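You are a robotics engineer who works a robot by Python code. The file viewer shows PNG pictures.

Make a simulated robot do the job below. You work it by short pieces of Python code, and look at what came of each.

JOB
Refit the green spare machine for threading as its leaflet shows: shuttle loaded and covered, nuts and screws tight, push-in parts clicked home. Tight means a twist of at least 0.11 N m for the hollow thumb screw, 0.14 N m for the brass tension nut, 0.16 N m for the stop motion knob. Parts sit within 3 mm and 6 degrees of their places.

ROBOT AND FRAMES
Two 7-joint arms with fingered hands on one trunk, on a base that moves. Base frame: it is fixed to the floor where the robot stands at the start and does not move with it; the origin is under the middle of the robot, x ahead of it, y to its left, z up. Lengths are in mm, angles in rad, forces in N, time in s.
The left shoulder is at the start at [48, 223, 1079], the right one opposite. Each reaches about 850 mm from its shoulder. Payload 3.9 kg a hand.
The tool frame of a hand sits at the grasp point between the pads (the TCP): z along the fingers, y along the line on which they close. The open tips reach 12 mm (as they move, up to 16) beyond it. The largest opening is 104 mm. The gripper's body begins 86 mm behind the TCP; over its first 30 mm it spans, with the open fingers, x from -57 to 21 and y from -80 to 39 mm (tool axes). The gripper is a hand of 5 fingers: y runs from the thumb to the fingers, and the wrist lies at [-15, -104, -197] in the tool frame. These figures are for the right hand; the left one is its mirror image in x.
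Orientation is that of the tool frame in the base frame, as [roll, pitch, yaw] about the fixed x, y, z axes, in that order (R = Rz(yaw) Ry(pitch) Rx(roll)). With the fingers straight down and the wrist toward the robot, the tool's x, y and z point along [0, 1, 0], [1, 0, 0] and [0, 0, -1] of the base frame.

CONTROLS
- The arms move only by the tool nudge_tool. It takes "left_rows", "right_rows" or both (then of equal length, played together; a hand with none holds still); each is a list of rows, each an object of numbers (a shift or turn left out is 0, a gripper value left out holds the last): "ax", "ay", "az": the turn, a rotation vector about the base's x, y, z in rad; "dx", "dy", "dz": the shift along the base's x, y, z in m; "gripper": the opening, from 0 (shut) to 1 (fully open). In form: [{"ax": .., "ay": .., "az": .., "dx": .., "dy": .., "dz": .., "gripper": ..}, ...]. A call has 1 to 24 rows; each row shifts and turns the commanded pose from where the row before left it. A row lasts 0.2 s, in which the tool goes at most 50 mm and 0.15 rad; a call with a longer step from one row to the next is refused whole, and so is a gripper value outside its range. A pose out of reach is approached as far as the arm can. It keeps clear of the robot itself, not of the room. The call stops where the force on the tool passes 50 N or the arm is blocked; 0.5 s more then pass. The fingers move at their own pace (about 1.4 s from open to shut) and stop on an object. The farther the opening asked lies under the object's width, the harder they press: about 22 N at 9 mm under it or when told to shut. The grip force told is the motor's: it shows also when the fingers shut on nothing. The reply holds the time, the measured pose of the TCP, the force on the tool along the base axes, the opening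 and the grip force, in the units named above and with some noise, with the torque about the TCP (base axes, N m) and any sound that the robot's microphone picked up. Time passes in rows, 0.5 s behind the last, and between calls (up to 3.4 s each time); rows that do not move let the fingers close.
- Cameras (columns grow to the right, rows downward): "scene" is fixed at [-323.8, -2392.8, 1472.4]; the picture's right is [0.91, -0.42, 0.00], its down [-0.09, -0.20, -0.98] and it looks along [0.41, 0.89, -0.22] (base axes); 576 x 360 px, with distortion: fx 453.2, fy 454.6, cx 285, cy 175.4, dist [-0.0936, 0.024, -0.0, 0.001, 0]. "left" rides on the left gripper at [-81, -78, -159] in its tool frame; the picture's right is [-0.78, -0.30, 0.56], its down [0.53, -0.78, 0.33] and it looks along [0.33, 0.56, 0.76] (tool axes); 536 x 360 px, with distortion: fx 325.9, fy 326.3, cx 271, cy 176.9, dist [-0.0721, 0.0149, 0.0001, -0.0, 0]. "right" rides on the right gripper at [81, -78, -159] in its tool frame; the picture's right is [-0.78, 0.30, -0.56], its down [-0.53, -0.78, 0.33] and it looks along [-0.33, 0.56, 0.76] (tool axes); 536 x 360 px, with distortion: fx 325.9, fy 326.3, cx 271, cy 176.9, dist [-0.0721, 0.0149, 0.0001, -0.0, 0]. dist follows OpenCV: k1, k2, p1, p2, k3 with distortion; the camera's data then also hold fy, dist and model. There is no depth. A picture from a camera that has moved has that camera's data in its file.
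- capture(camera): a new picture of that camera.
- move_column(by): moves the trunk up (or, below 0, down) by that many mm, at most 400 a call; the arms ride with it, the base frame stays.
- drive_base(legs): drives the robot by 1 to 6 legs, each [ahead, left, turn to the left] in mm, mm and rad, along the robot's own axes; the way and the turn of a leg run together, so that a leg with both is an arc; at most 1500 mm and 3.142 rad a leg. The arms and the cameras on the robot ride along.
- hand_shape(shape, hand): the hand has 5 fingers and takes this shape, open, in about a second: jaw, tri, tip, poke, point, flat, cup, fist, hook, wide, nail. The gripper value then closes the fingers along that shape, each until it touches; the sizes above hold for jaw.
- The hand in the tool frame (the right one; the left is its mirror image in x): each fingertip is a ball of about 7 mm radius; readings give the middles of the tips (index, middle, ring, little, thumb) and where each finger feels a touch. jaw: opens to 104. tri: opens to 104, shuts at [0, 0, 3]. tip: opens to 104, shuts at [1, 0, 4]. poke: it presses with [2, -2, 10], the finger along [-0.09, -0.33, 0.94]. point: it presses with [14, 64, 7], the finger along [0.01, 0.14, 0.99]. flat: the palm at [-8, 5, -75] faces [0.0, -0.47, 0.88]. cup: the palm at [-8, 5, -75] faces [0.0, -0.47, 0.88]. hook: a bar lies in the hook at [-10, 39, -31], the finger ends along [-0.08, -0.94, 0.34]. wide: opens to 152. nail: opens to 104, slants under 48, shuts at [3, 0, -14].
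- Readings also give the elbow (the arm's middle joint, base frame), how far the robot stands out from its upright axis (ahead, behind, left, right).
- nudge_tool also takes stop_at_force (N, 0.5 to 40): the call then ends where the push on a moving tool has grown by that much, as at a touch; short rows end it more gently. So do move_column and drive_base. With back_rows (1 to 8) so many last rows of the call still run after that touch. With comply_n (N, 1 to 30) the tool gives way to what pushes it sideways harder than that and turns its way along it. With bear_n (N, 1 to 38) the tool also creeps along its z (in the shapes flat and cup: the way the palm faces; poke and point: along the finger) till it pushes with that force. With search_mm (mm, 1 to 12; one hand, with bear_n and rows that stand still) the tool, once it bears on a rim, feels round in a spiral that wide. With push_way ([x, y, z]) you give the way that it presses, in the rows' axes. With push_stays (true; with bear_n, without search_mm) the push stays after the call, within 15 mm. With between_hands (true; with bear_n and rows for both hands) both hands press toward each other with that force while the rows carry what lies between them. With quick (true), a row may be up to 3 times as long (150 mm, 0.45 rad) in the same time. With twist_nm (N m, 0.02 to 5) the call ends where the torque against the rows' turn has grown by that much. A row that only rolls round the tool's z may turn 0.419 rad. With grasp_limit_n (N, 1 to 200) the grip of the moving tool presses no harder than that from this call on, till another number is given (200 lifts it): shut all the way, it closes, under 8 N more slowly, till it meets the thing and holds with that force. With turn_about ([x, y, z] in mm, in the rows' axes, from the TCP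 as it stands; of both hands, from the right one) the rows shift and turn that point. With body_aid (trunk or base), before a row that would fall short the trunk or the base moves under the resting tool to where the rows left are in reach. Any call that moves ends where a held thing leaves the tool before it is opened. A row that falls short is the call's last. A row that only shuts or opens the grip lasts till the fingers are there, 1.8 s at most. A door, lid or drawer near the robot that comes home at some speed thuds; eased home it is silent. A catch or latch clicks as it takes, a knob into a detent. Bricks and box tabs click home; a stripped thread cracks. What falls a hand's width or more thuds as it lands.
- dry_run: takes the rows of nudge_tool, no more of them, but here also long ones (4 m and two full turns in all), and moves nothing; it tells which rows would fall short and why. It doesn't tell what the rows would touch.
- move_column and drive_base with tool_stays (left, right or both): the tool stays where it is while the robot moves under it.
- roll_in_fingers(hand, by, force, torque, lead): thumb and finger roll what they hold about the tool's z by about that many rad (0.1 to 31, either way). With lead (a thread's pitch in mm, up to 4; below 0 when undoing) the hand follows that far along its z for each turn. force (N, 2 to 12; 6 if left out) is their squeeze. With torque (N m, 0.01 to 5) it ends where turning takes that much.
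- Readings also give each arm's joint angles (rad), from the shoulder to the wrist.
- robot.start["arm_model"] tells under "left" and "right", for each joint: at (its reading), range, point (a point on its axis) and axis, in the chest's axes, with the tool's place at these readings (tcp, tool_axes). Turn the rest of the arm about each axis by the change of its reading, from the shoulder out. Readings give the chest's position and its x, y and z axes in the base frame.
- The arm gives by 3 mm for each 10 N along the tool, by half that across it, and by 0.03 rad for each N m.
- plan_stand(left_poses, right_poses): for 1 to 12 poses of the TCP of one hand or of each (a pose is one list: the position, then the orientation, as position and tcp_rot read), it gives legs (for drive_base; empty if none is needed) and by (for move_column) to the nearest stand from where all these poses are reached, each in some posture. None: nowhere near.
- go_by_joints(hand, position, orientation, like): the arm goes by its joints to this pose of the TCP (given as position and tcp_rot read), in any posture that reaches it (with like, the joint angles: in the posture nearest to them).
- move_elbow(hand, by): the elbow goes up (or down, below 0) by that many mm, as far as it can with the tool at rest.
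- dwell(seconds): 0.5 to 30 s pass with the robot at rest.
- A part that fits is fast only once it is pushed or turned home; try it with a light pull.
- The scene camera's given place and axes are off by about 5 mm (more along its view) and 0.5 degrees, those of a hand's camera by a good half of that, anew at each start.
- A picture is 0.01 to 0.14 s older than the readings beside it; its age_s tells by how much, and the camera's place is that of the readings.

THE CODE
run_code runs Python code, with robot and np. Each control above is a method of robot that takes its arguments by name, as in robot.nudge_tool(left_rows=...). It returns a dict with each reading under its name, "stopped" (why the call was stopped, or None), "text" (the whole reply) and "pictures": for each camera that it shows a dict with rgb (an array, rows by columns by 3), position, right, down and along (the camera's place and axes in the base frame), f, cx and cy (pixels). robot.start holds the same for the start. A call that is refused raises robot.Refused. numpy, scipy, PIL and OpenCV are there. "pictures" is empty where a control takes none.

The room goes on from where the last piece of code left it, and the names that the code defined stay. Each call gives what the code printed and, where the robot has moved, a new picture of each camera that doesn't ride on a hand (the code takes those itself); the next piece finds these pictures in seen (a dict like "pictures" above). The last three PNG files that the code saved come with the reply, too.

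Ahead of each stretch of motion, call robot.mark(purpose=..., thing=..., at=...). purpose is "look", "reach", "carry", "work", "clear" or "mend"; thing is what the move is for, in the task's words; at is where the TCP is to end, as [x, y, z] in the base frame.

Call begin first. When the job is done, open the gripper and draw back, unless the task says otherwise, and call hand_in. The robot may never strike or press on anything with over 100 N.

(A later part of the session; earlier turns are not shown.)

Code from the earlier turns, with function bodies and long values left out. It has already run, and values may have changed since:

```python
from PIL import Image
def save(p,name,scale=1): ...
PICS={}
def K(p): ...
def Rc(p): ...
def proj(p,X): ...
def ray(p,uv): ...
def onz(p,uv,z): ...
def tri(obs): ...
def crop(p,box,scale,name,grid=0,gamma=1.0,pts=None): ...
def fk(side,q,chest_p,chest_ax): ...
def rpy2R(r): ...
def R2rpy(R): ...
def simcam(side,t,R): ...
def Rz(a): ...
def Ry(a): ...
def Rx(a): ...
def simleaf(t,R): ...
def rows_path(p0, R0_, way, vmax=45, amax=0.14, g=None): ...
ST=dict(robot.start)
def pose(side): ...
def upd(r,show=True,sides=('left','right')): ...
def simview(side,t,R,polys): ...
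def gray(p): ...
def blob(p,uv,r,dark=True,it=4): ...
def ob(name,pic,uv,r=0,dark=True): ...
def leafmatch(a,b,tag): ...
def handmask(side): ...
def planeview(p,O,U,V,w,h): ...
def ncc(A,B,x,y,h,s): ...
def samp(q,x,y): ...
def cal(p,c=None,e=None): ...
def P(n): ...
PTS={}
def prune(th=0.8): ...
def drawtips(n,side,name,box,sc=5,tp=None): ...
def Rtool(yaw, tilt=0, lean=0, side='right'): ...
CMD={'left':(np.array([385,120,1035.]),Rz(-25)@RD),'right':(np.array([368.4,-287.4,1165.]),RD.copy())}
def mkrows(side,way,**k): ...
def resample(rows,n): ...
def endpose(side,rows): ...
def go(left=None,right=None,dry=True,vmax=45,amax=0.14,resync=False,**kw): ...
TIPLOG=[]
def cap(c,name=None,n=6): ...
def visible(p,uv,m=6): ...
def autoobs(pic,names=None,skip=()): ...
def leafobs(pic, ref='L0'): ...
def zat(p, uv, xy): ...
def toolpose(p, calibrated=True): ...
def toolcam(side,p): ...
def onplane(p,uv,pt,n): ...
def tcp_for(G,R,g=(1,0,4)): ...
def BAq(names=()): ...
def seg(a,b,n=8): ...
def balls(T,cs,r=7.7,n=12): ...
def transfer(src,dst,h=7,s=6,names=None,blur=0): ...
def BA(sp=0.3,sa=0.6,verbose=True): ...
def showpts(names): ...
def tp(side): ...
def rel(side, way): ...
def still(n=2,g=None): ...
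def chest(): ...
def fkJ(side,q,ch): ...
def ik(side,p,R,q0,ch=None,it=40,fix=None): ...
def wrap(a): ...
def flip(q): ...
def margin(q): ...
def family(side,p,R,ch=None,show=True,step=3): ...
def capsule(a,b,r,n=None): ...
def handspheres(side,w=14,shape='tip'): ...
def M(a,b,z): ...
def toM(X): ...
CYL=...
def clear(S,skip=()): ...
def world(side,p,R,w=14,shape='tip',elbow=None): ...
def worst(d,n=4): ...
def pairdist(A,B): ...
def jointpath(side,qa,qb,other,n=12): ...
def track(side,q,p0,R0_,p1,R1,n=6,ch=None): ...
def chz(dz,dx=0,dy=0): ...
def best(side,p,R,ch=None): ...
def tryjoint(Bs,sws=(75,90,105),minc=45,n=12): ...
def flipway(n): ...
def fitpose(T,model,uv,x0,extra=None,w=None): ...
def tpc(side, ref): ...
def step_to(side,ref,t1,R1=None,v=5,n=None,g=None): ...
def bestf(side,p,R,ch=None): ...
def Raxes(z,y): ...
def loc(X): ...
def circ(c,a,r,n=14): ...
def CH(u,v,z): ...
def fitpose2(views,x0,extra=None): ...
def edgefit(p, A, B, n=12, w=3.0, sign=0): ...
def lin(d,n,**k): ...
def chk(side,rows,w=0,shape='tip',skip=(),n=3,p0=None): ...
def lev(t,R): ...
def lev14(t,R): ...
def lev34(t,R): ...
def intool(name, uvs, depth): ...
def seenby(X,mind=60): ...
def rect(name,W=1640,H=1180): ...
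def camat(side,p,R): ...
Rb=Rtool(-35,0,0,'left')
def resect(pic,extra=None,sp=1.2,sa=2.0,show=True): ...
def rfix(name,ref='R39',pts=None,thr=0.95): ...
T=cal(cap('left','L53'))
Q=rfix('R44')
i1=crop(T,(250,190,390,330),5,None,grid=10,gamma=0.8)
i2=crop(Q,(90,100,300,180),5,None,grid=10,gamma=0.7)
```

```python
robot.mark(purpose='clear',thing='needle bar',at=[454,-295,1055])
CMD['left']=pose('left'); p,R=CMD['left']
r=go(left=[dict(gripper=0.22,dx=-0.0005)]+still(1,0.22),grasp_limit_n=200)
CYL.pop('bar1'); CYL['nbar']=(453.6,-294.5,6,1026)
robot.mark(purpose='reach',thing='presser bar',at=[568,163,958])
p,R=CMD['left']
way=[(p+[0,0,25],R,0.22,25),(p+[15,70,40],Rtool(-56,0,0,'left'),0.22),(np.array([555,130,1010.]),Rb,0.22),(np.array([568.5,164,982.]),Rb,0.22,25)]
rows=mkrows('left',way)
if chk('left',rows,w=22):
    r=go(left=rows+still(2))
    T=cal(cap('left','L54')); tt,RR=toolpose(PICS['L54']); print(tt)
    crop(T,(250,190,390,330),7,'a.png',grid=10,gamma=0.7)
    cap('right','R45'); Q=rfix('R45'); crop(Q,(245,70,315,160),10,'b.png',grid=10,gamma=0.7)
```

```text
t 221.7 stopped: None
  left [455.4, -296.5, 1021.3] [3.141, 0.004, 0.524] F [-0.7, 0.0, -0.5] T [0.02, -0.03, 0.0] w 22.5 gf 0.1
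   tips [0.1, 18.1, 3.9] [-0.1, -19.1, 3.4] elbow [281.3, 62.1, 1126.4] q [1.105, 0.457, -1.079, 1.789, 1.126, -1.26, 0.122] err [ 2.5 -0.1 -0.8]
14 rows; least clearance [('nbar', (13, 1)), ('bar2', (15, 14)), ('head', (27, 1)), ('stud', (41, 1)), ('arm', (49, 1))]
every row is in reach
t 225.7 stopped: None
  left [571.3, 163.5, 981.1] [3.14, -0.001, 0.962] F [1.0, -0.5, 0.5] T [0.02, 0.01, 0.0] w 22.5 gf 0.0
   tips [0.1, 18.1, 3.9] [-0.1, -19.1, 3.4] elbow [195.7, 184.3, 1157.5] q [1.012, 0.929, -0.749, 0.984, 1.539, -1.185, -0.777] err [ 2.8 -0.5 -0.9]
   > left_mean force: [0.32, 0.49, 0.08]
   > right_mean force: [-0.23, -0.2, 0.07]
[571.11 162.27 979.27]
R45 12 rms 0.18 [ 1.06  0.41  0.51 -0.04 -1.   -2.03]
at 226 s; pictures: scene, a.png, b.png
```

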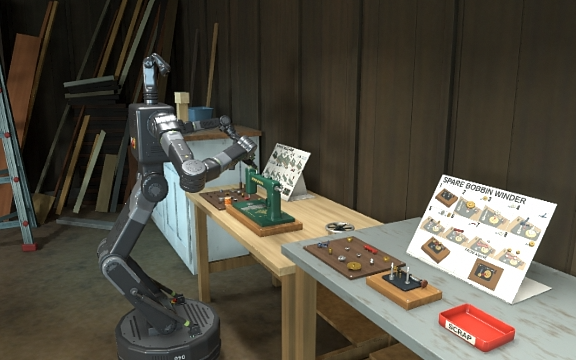

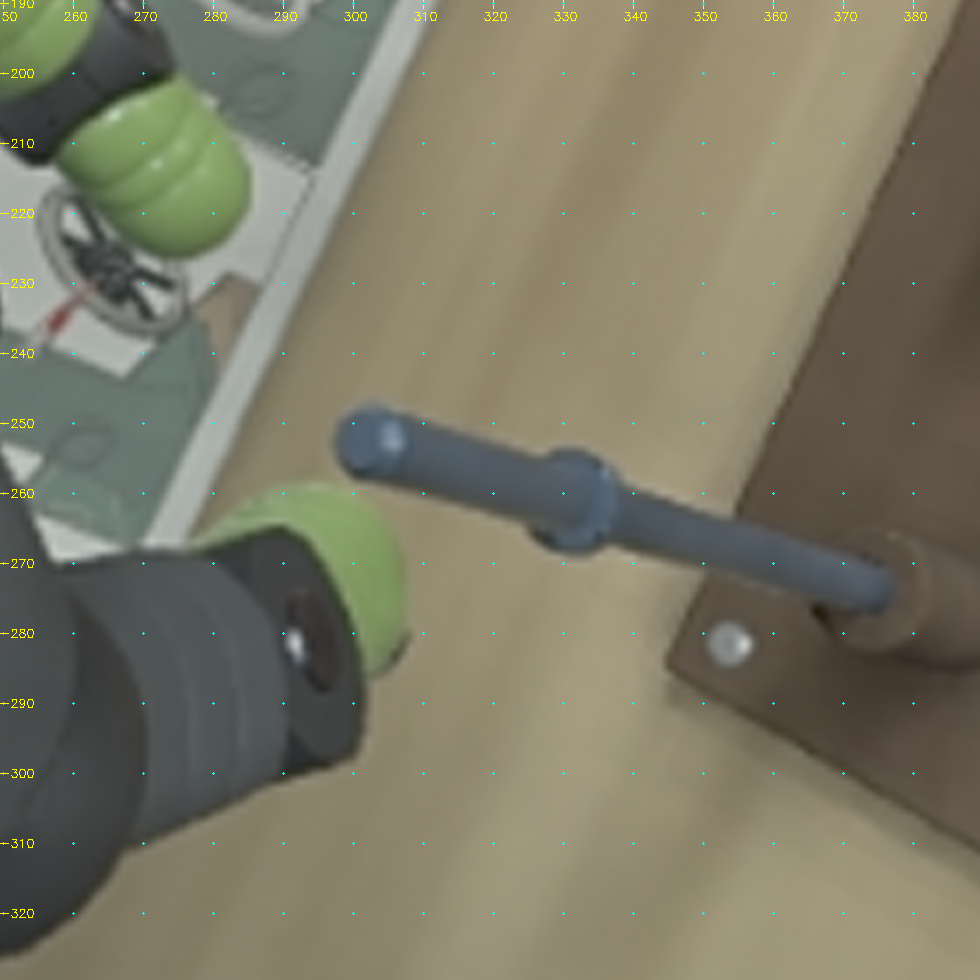

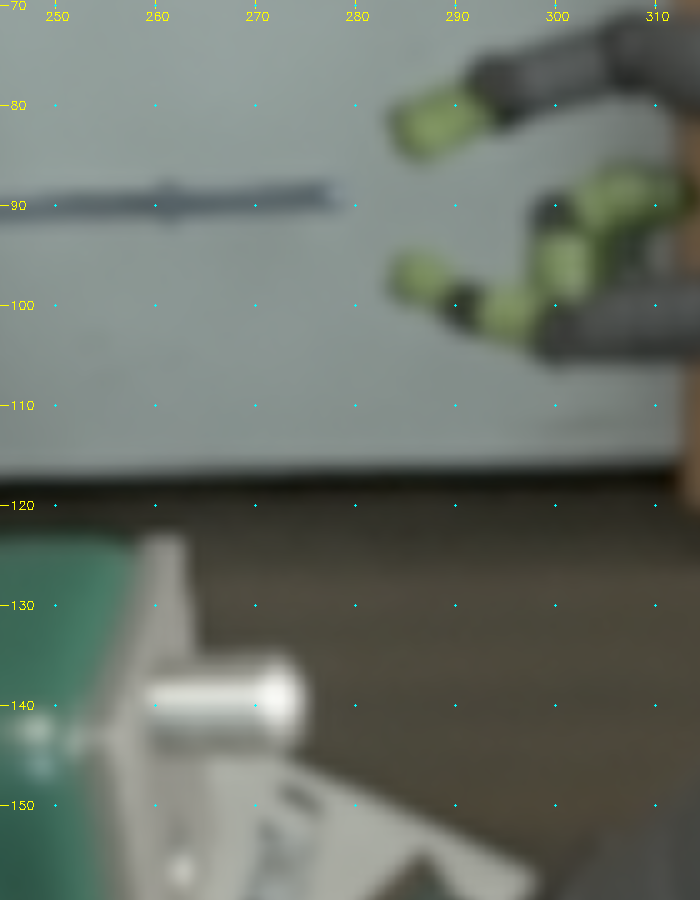

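```python
ob('rivFL','L54',(353.8,281.7),4,False); T=resect('L54'); tt,RR=toolpose(PICS['L54'])
X,e=tri([(T,(301.3,252.5)),(Q,(278.8,88.8))])[:2]; xt=RR.T@(X-tt); print(X,e,'tool',xt)
C=tri([(T,(330.5,260.8)),(Q,(261.9,89.6))]); print('collar',C)
d=RR@np.array([xt[0]-1.0,xt[1]+0.4,0]); dz=xt[2]+3.0; print(d,dz)
if abs(dz-24)<4:
    r=go(left=lin(d+[0,0,-8],1)+lin([0,0,8-dz],2)+still(1))
    T=cal(cap('left','L55')); i1=crop(T,(250,190,390,330),5,None,grid=10,gamma=0.7)
    r=go(left=still(2,0.0),grasp_limit_n=8)
    T=cal(cap('left','L56')); i2=crop(T,(250,190,390,330),5,None,grid=10,gamma=0.7)
    Image.fromarray(np.hstack([i1,i2])).save('a.png')
```

```text
L54 1 rms 0.03 [-0.71  0.67 -0.04 -0.67 -0.69  0.39]
[568.12 165.05 958.98] [0.04, 0.04] tool [-0.55 -3.65 20.55]
collar (array([568.74, 164.93, 914.75]), [0.12, 0.12])
[-3.55  0.58 -0.  ] 23.55020038935001
t 226.7 stopped: None
  left [566.9, 164.2, 958.5] [3.14, -0.001, 0.962] F [0.0, -0.6, -0.4] T [-0.01, 0.0, -0.02] w 22.5 gf 0.0
   tips [0.1, 18.1, 3.9] [-0.1, -19.1, 3.4] elbow [190.5, 187.4, 1150.9] q [0.979, 0.934, -0.78, 0.976, 1.574, -1.131, -0.805] err [ 1.95 -0.38  0.06]
t 228.6 stopped: None
  left [566.5, 164.2, 958.7] [3.14, -0.001, 0.962] F [-1.3, -0.7, -0.5] T [0.0, 0.01, 0.05] w 0.2 gf 3.4
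   tips [-2.1, -1.3, 3.6] [0.4, -7.6, 2.6] elbow [191.2, 186.1, 1150.7] q [0.977, 0.934, -0.78, 0.977, 1.574, -1.131, -0.803] err [ 1.55 -0.38  0.26]
   > left_mean force: [-0.22, -0.39, 0.1]
   > right_mean force: [-0.01, 0.05, -0.2]
at 229 s; pictures: scene, a.png
```

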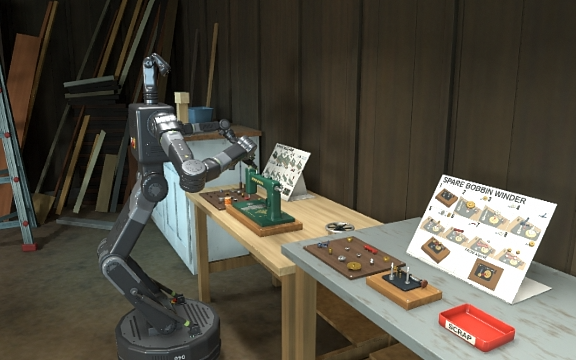

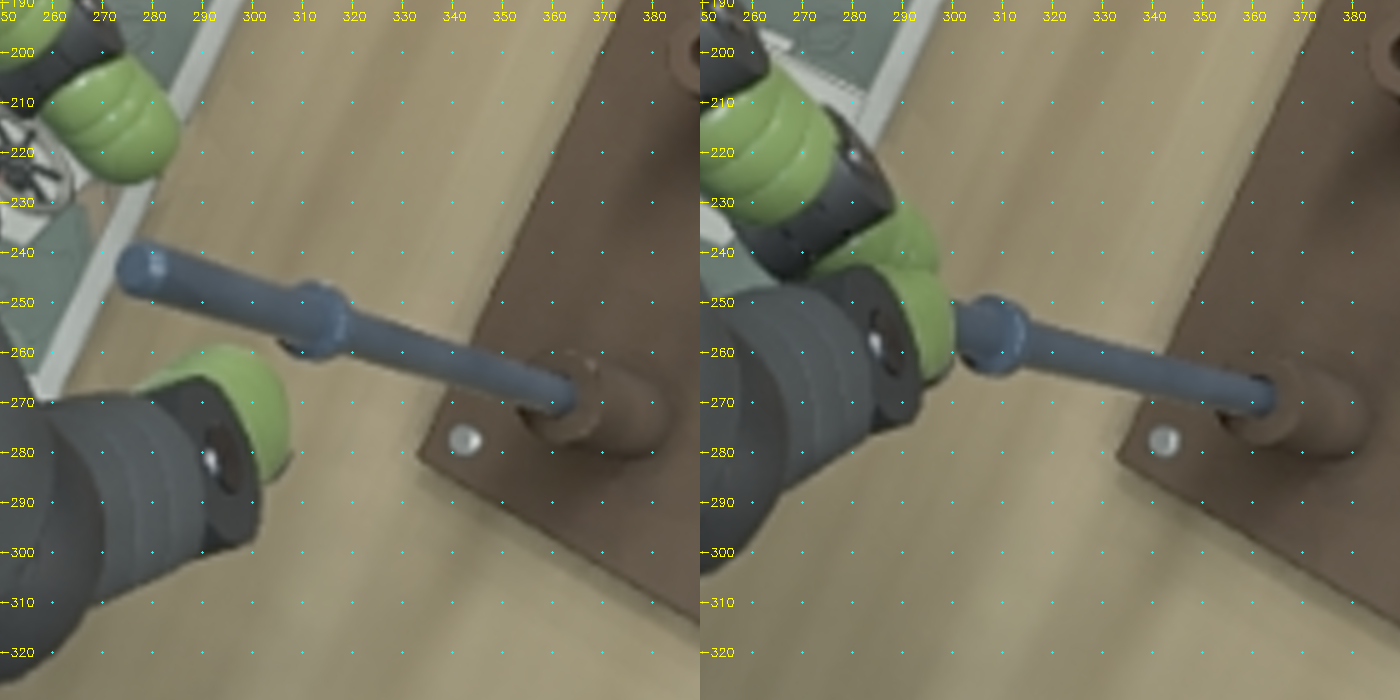

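```python
seen_=set()
for s,sh,w,tp_ in TIPLOG:
    key=(s,sh,round(w))
    if s=='left' and sh in('tri','jaw') and key not in seen_: seen_.add(key); print(s,sh,w,tp_)
print([(w,tp_[0],tp_[4]) for s,sh,w,tp_ in TIPLOG if s=='left' and sh=='tip' and 0<w<16][-12:])
T=cal(cap('left','L57')); cap('right','R46'); Q=rfix('R46')
i1=crop(T,(250,200,390,300),7,None,grid=10,gamma=0.7); i2=crop(Q,(215,60,313,130),10,None,grid=10,gamma=0.7)
Image.fromarray(np.hstack([i1,i2])).save('a.png')
ims=[crop(PICS[k],(200,150,400,350),3,None,gamma=0.6) for k in ('L9','L10','L11')]
Image.fromarray(np.hstack(ims)).save('b.png'); print([(k,PICS[k]['ST']['left_shape'],PICS[k]['ST']['left_grip_width']) for k in ('L7','L8','L9','L10','L11','L12') if 'ST' in PICS[k]])
```

```text
left tri 51.6 [[-9.0, 32.4, 3.6], [7.4, 32.9, 4.3], [24.0, -7.0, -56.1], [36.5, -8.4, -62.0], [0.0, -34.9, 2.9]]
left tri 48.0 [[-9.9, 30.8, 3.7], [8.2, 30.5, 4.2], [25.0, -7.8, -55.0], [36.2, -8.0, -61.8], [0.0, -32.1, 3.6]]
left tri 33.1 [[-8.5, 23.2, 4.1], [8.7, 23.9, 3.3], [25.0, -7.4, -59.5], [35.9, -7.4, -65.7], [0.2, -25.0, 2.4]]
left tri 34.7 [[-8.8, 23.9, 3.9], [8.7, 24.1, 4.2], [25.2, -6.7, -62.3], [36.0, -6.6, -68.0], [0.2, -25.0, 2.4]]
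left tri 16.7 [[-8.5, 10.3, 2.0], [9.2, 11.8, 1.8], [24.3, -3.7, -66.6], [36.0, -5.4, -71.4], [-2.1, -3.2, -1.1]]
left tri 20.0 [[-9.0, 17.0, 3.8], [9.1, 17.9, 4.3], [25.0, -7.1, -56.0], [36.5, -8.3, -61.8], [0.6, -17.8, 3.3]]
[(3.3, [-0.5, 9.0, 4.2], [0.2, -9.7, 2.3]), (2.4, [-0.5, 9.0, 4.2], [0.1, -9.3, 3.8]), (8.2, [-0.7, 10.2, 4.2], [-0.1, -11.9, 3.0]), (7.1, [-0.7, 10.2, 4.2], [-1.4, -12.5, 3.0]), (7.1, [-0.7, 10.2, 4.2], [-1.4, -12.5, 3.0]), (8.3, [-0.7, 9.0, 3.4], [-1.4, -12.5, 3.0]), (8.4, [-0.7, 9.0, 3.4], [0.1, -12.3, 2.4]), (0.2, [-2.1, -1.3, 3.6], [0.4, -7.6, 2.6])]
R46 12 rms 0.25 [ 0.98  0.43  0.48 -0.09 -0.89 -2.1 ]
[('L7', 'jaw', 103.6), ('L8', 'tri', 51.6), ('L9', 'tri', 48.0), ('L10', 'tri', 34.7), ('L11', 'tri', 16.7), ('L12', 'tri', 16.7)]
at 229 s; pictures: a.png, b.png
```

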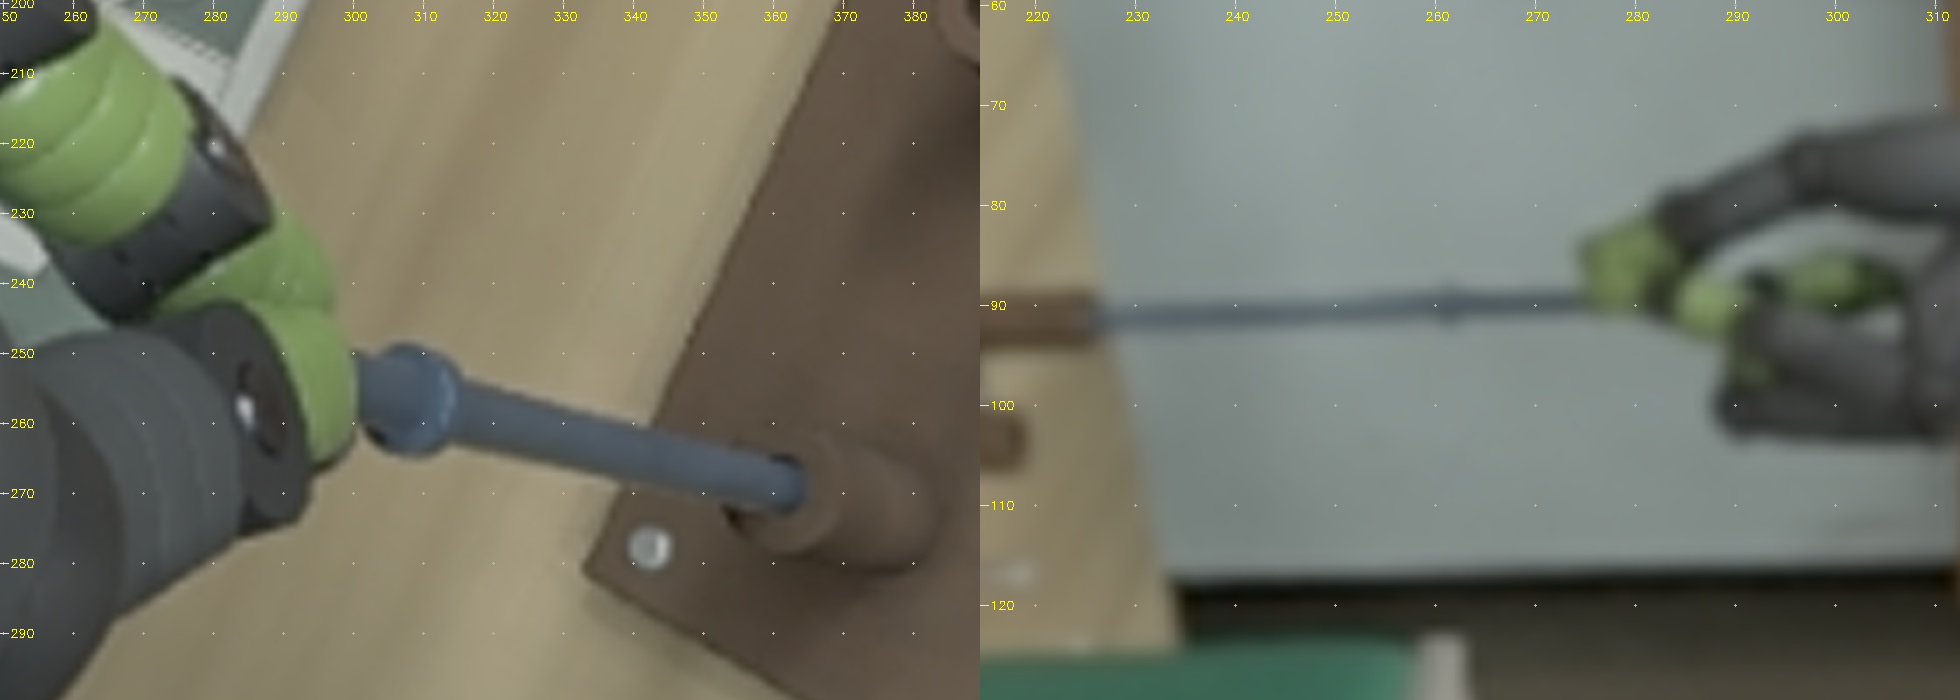

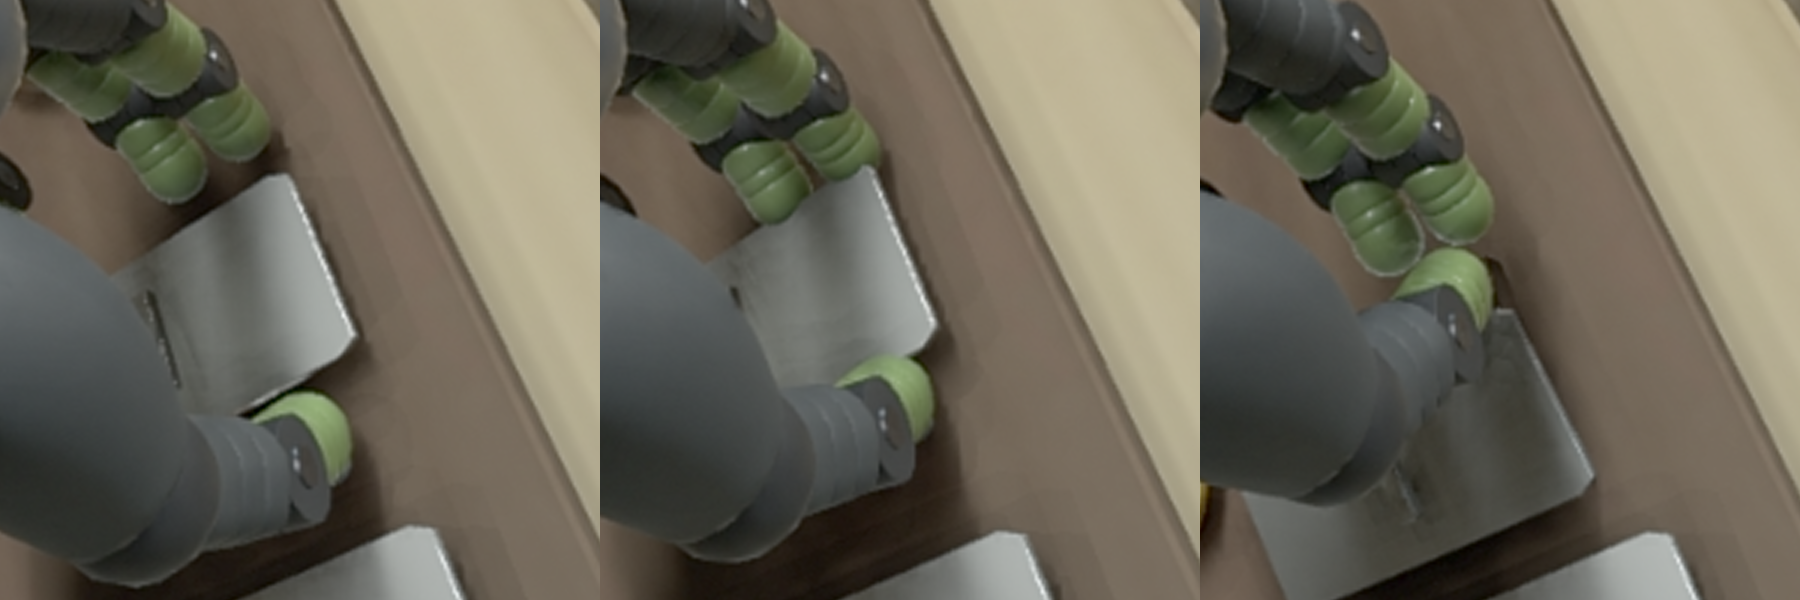

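```python
ob('rivFL','L57',(342.4,277.8),4,False); T=resect('L57'); tt,RR=toolpose(PICS['L57'])
C2=tri([(T,(307.3,256.5)),(Q,(261.6,89.6))])[0]; print('collar',C2,RR.T@(C2-tt), 'tcp',tt)
print(onz(T,(307.3,256.5),914.75)); 
ob('rivFL','L55',(342.4,277.6),4,False); T5=resect('L55'); t5,R5_=toolpose(PICS['L55'])
for uv,z in(((277.3,243.3),959),((312,253.7),914.75)):
    X=np.ravel(onz(T5,uv,z)); print(X,R5_.T@(X-t5))
r=robot.capture(camera='left'); print([k for k in r if k!='pictures'])
```

```text
L57 1 rms 0.03 [ 0.54  0.72 -0.34 -0.78  0.59 -0.01]
collar [570.24 167.96 913.54] [ 6.05 -0.05 43.35] tcp [566.82 162.84 956.87]
[[570.26 167.68 914.75]]
L55 1 rms 0.03 [ 0.21  1.02 -0.35 -1.05  0.28  0.14]
[567.52 164.87 959.  ] [ 1.34 -0.69 -2.26]
[568.46 164.85 914.75] [ 1.78  0.17 41.99]
['stopped', 'text', 'taken']
at 229 s; pictures: none, as the robot has not moved
```

```python
robot.mark(purpose='mend',thing='presser bar',at=[571,170,958])
r=go(left=lin([1,1.5,9],1,gripper=0.15)+lin([3,4.5,14],1,gripper=0.3),grasp_limit_n=200)
r=upd(robot.hand_shape(shape='tri',hand='left'),sides=('left',))
r=go(left=still(1,0.22)+still(1))
T=cal(cap('left','L58')); cap('right','R47'); Q=rfix('R47')
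i1=crop(T,(250,200,390,300),7,None,grid=10,gamma=0.7); i2=crop(Q,(215,60,313,130),10,None,grid=10,gamma=0.7)
Image.fromarray(np.hstack([i1,i2])).save('a.png'); print(ST['left_fingertips'])
```

```text
t 229.5 stopped: None
  left [570.6, 170.2, 980.8] [3.14, -0.001, 0.962] F [-0.3, -0.1, 0.1] T [-0.01, -0.01, 0.0] w 23.1 gf 0.0
   tips [0.3, 20.5, 4.3] [-0.5, -22.5, 2.7] elbow [195.5, 187.7, 1162.7] q [1.028, 0.934, -0.775, 0.955, 1.566, -1.18, -0.805] err [ 1.65 -0.38 -0.64]
t 230.5 stopped: None
  left [570.5, 170.1, 980.8] [3.14, -0.001, 0.962] F [0.2, 0.8, -1.1] T [0.01, 0.02, -0.01] w 92.7 gf 0.1
t 232.7 stopped: None
  left [570.5, 170.2, 980.8] [3.14, -0.001, 0.962] F [0.0, -1.0, 0.2] T [0.01, 0.01, 0.03] w 23.1 gf 0.1
   tips [-9.3, 18.1, 4.0] [0.0, -17.6, 3.7] elbow [194.3, 187.1, 1162.8] q [1.028, 0.934, -0.775, 0.955, 1.566, -1.18, -0.805] err [ 1.55 -0.38 -0.64]
   > left_mean force: [0.12, 0.28, 0.02]
   > right_mean force: [0.02, 0.03, 0.11]
R47 12 rms 0.18 [ 1.01  0.5   0.45  0.15 -0.91 -1.7 ]
[[-9.3, 18.1, 4.0], [8.9, 19.1, 3.4], [24.9, -7.8, -56.0], [36.8, -7.2, -61.4], [0.0, -17.6, 3.7]]
at 233 s; pictures: scene, a.png
```

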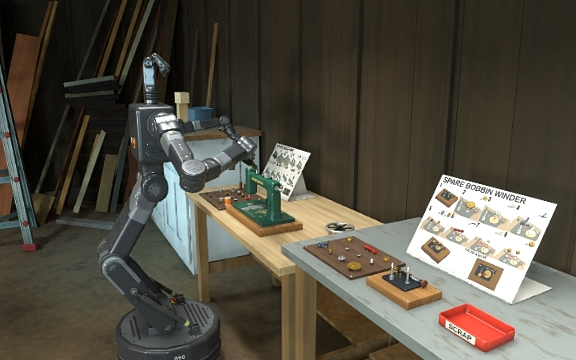

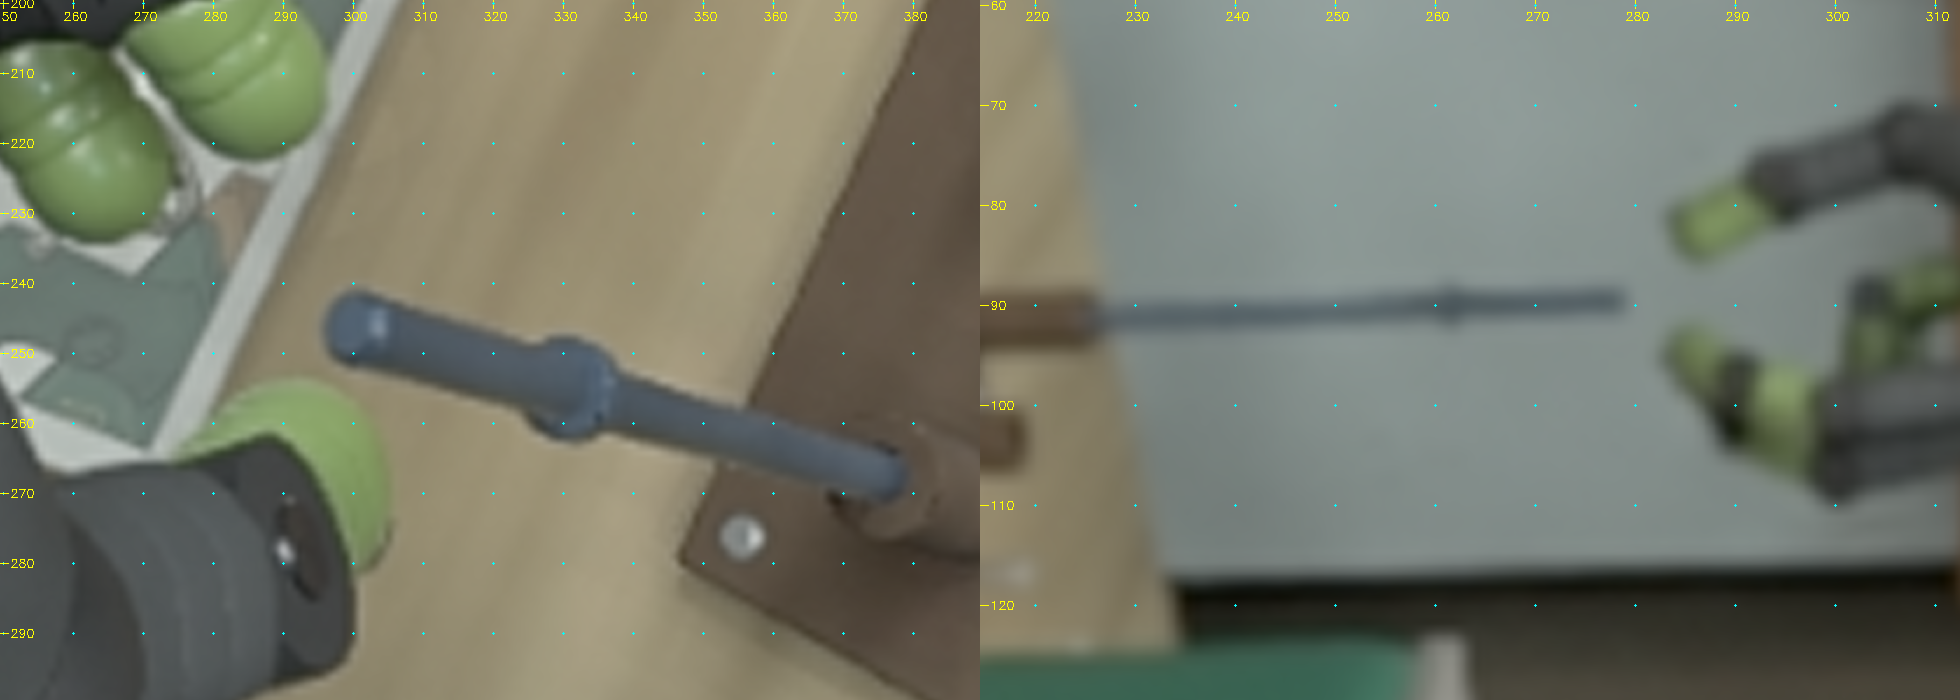

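```python
ob('rivFL','L58',(355.6,276.2),4,False); T=resect('L58'); tt,RR=toolpose(PICS['L58'])
X=np.ravel(onz(T,(299.8,246.4),959)); xt=RR.T@(X-tt); print(X,'tool',xt)
d=RR@np.array([xt[0]+0.3,xt[1]-1.5,0]); dz=xt[2]+4.0; print(d,dz)
robot.mark(purpose='reach',thing='presser bar',at=[571,170,956])
r=go(left=lin(d+[0,0,-8],1)+lin([0,0,8-dz],2))
r=go(left=still(2,0.0),grasp_limit_n=6); print(ST['left_fingertips'])
T=cal(cap('left','L59')); cap('right','R48'); Q=rfix('R48')
i1=crop(T,(250,200,390,300),7,None,grid=10,gamma=0.7); i2=crop(Q,(215,60,313,130),10,None,grid=10,gamma=0.7)
Image.fromarray(np.hstack([i1,i2])).save('a.png')
```

```text
L58 1 rms 0.03 [ 0.7   0.24 -0.25 -0.32  0.76 -0.15]
[570.29 168.64 959.  ] tool [-1.42 -0.03 19.81]
[-1.9  -0.04  0.  ] 23.809821672906114
t 233.7 stopped: None
  left [568.0, 171.5, 955.0] [3.14, -0.001, 0.962] F [0.1, -0.3, -1.0] T [0.0, 0.0, 0.01] w 23.2 gf 0.0
   tips [-9.3, 18.1, 4.0] [0.2, -18.5, 2.9] elbow [193.2, 187.6, 1150.8] q [0.983, 0.922, -0.766, 0.937, 1.573, -1.141, -0.836] err [ 0.95  0.96 -2.64]
t 235.8 stopped: None
  left [567.7, 171.5, 954.7] [3.14, -0.001, 0.962] F [0.0, -0.3, -0.6] T [0.02, -0.01, 0.04] w 0.1 gf 5.8
   tips [-8.9, 0.5, 2.8] [-0.5, -4.0, 1.4] elbow [193.2, 187.6, 1150.8] q [0.983, 0.922, -0.766, 0.937, 1.573, -1.14, -0.836] err [ 0.65  0.96 -2.94]
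   > left_mean force: [0.05, -0.18, -0.04]
   > left_touch: [-, [4.7, 4.8, 1.1], -, -, [-0.6, 1.2, 2.0]]
   > right_mean force: [0.11, -0.01, 0.06]
[[-8.9, 0.5, 2.8], [9.2, 2.7, 3.2], [25.1, -6.8, -60.6], [35.5, -6.8, -68.1], [-0.5, -4.0, 1.4]]
R48 12 rms 0.20 [ 1.03  0.49  0.43 -0.06 -0.86 -1.81]
at 236 s; pictures: scene, a.png
```

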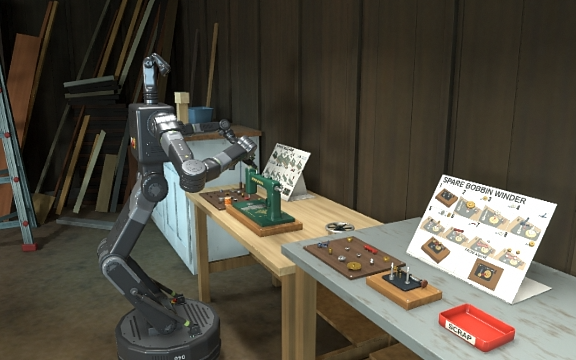

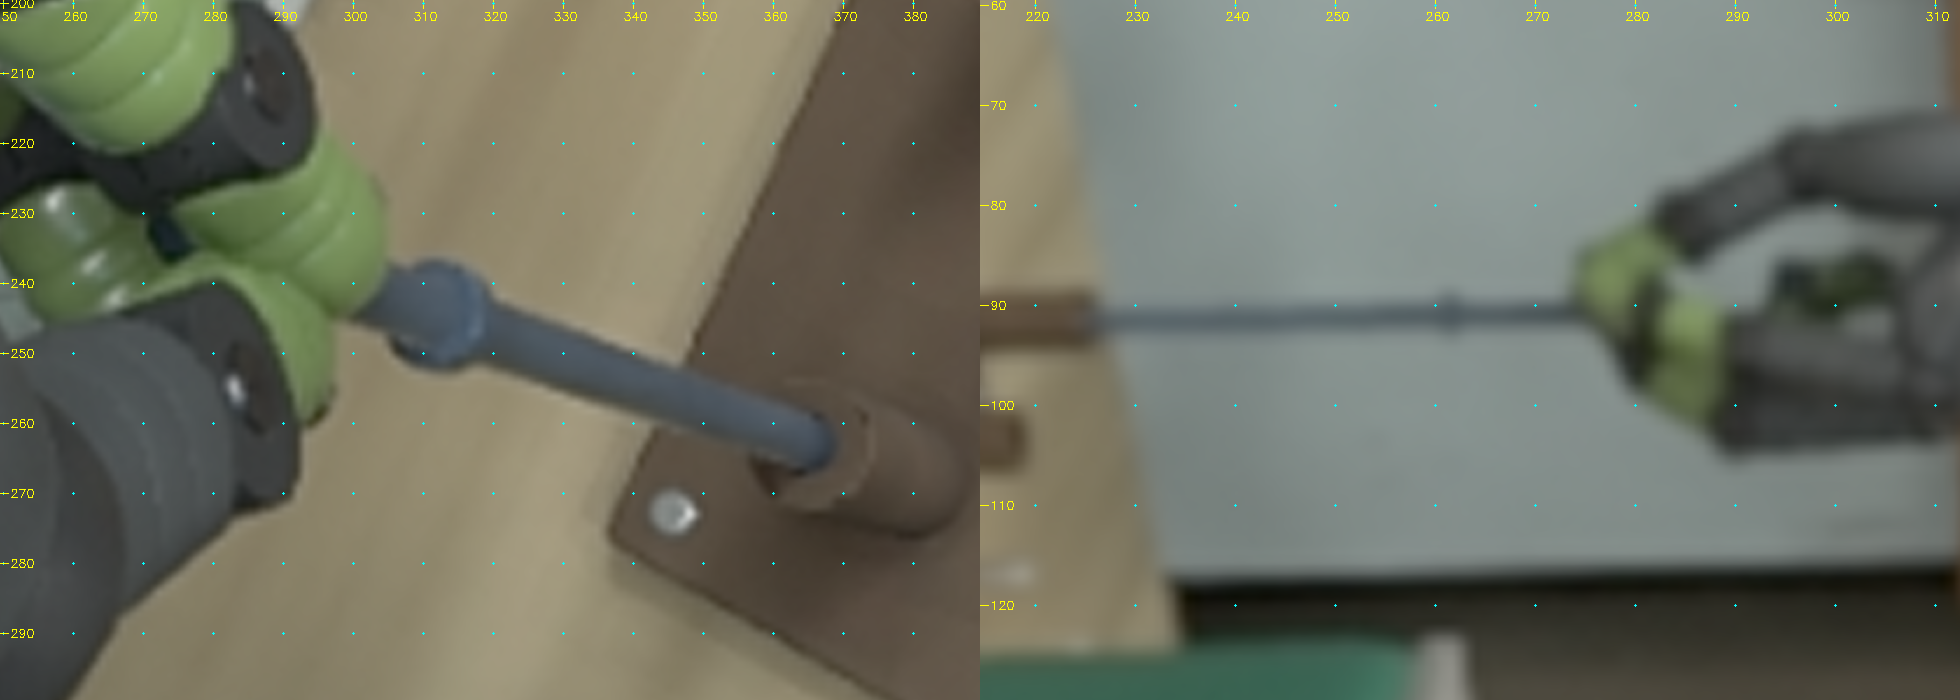

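```python
robot.mark(purpose='mend',thing='presser bar',at=[570,168,981])
r=go(left=lin([0,0,12],2)+still(1))
T=cal(cap('left','L60')); cap('right','R49'); Q=rfix('R49'); print(ST['left_fingertips'])
i1=crop(T,(250,200,390,300),7,None,grid=10,gamma=0.7); i2=crop(Q,(215,60,313,130),10,None,grid=10,gamma=0.7)
Image.fromarray(np.hstack([i1,i2])).save('a.png')
```

```text
t 236.9 stopped: None
  left [570.3, 171.4, 968.0] [3.14, -0.001, 0.962] F [-0.4, -0.6, 0.1] T [-0.01, 0.01, 0.01] w 0.1 gf 6.1
   tips [-6.9, -0.1, 2.6] [-0.2, -4.5, 2.1] elbow [195.1, 188.5, 1154.1] q [0.998, 0.93, -0.764, 0.953, 1.567, -1.161, -0.819] err [ 3.25  0.86 -1.64]
R49 12 rms 0.19 [ 1.05  0.44  0.47 -0.15 -1.02 -1.93]
[[-6.9, -0.1, 2.6], [8.7, 2.5, 3.3], [24.8, -5.3, -64.8], [37.0, -4.7, -68.5], [-0.2, -4.5, 2.1]]
at 237 s; pictures: scene, a.png
```

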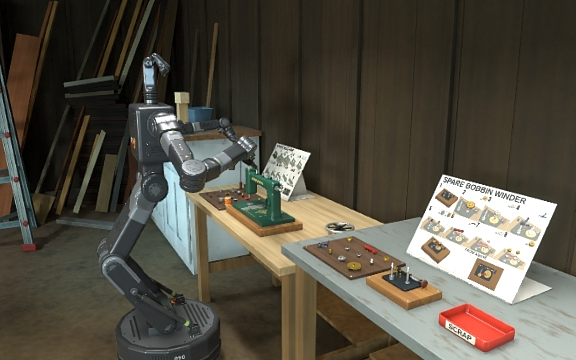

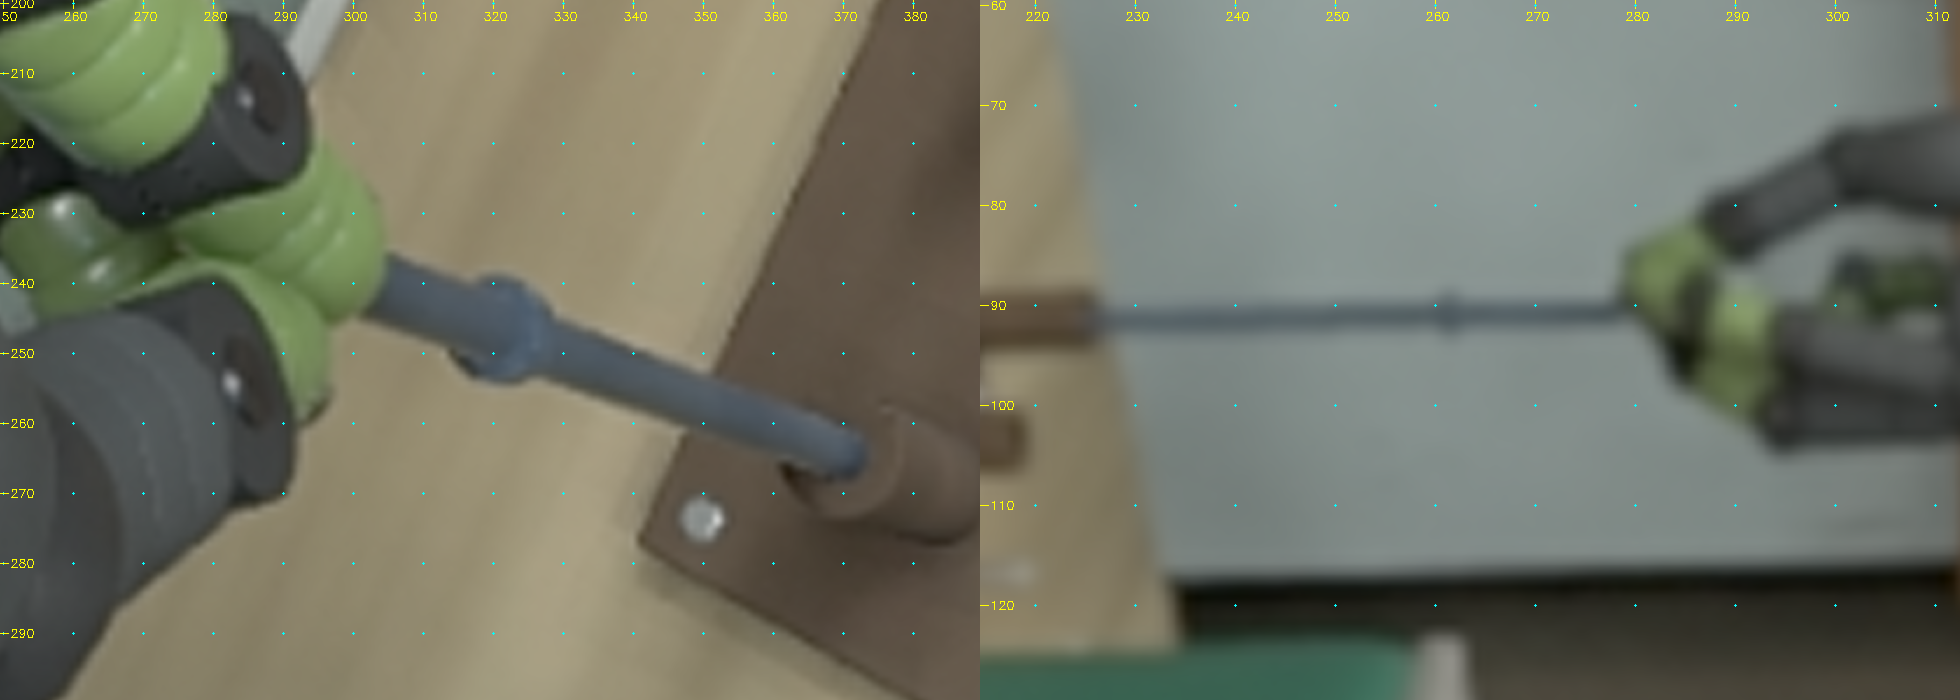

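```python
r=go(left=lin([1,-2,11],1,gripper=0.2),grasp_limit_n=200)
r=upd(robot.hand_shape(shape='tip',hand='left'),sides=('left',))
r=go(left=still(1,0.15)+still(1))
T=cal(cap('left','L61')); ob('rivFL','L61',proj(T,PTS['rivFL'])[0],4,False); T=resect('L61'); tt,RR=toolpose(PICS['L61'])
crop(T,(255,200,325,290),11,'a.png',grid=5,gamma=0.7); print(ST['left_fingertips'])
```

```text
t 237.6 stopped: None
  left [570.6, 168.9, 979.0] [3.14, -0.002, 0.962] F [0.8, -0.3, 0.2] T [-0.01, 0.0, 0.01] w 14.7 gf 0.0
   tips [-9.1, 15.1, 4.1] [-0.1, -15.4, 3.4] elbow [195.0, 187.9, 1160.9] q [1.016, 0.935, -0.763, 0.969, 1.559, -1.178, -0.798] err [ 2.55  0.36 -1.64]
t 238.5 stopped: None
  left [570.5, 168.9, 978.6] [3.14, -0.001, 0.962] F [1.2, 0.1, -0.2] T [-0.01, 0.05, -0.01] w 90.7 gf 0.1
t 240.7 stopped: None
  left [570.5, 168.9, 978.6] [3.14, -0.001, 0.962] F [0.2, -0.2, 0.7] T [0.01, 0.01, -0.03] w 16.1 gf 0.0
   tips [-0.7, 13.9, 3.9] [0.0, -16.2, 2.7] elbow [195.0, 187.9, 1160.9] q [1.016, 0.935, -0.763, 0.969, 1.559, -1.178, -0.798] err [ 2.45  0.36 -2.04]
   > left_mean force: [0.02, 0.16, -0.11]
   > right_mean force: [0.09, -0.09, -0.11]
L61 1 rms 0.02 [ 0.66  0.18 -0.22 -0.25  0.71 -0.15]
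[[-0.7, 13.9, 3.9], [8.0, -3.8, -47.0], [24.9, -6.6, -55.7], [36.0, -8.1, -61.2], [0.0, -16.2, 2.7]]
at 241 s; pictures: scene, a.png
```

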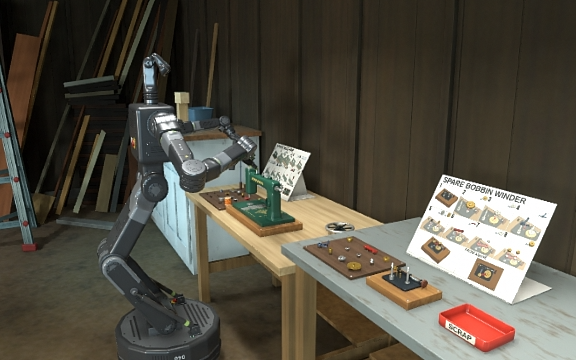

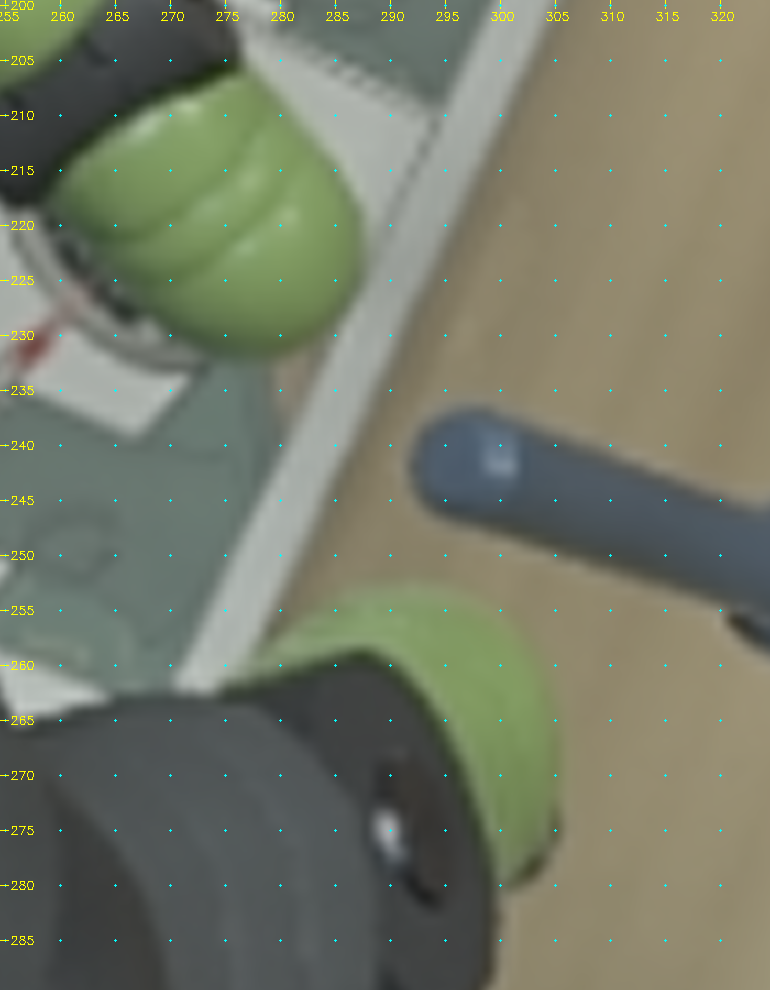

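```python
def ontool(name,uv,zt):
    p=PICS[name]; TC=toolcam(p['cam'],p); d=np.ravel(ray(TC,uv)); o=TC['position']; return o+(zt-o[2])/d[2]*d
bi=ontool('L61',(276.8,221.6),3.9); bt=ontool('L61',(291.6,266.5),2.9); print(bi,bt)
X=np.ravel(onz(T,(295.7,241.5),959)); xt=RR.T@(X-tt); print(X,'tool',xt)
xc=(bi[0]+bt[0])/2
d=RR@np.array([xt[0]-xc+0.3,xt[1]+0.8,0]); dz=xt[2]+3.5; print(d,dz)
robot.mark(purpose='reach',thing='presser bar',at=[572,166,956])
r=go(left=lin(d+[0,0,-6],1)+lin([0,0,6-dz],2)+still(1))
T=cal(cap('left','L62'))
pp=proj(toolcam('left',PICS['L62']),[bi,bt,(bi+bt)/2,(bi+bt)/2-[0,0,7],(bi+bt)/2+[0,0,20]])
crop(T,(255,200,325,290),11,'a.png',grid=5,gamma=0.7,pts=pp)
cap('right','R50'); Q=rfix('R50'); crop(Q,(250,65,310,115),12,'b.png',grid=10,gamma=0.7)
```

```text
[-0.02 14.74  3.9 ] [  0.27 -14.94   2.9 ]
[572.12 165.76 959.  ] tool [-0.34  3.85 19.05]
[ 3.72 -2.8  -0.  ] 22.549650368867326
t 241.8 stopped: None
  left [573.1, 166.4, 955.6] [3.14, -0.001, 0.962] F [-0.2, -0.1, 0.3] T [0.01, 0.0, 0.03] w 16.1 gf 0.0
   tips [-0.6, 15.1, 4.4] [-0.1, -15.2, 3.3] elbow [196.8, 183.0, 1148.8] q [0.988, 0.908, -0.759, 0.932, 1.557, -1.145, -0.829] err [ 1.33  0.65 -2.48]
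R50 12 rms 0.15 [ 1.    0.52  0.41  0.26 -0.78 -1.71]
at 242 s; pictures: scene, a.png, b.png
```

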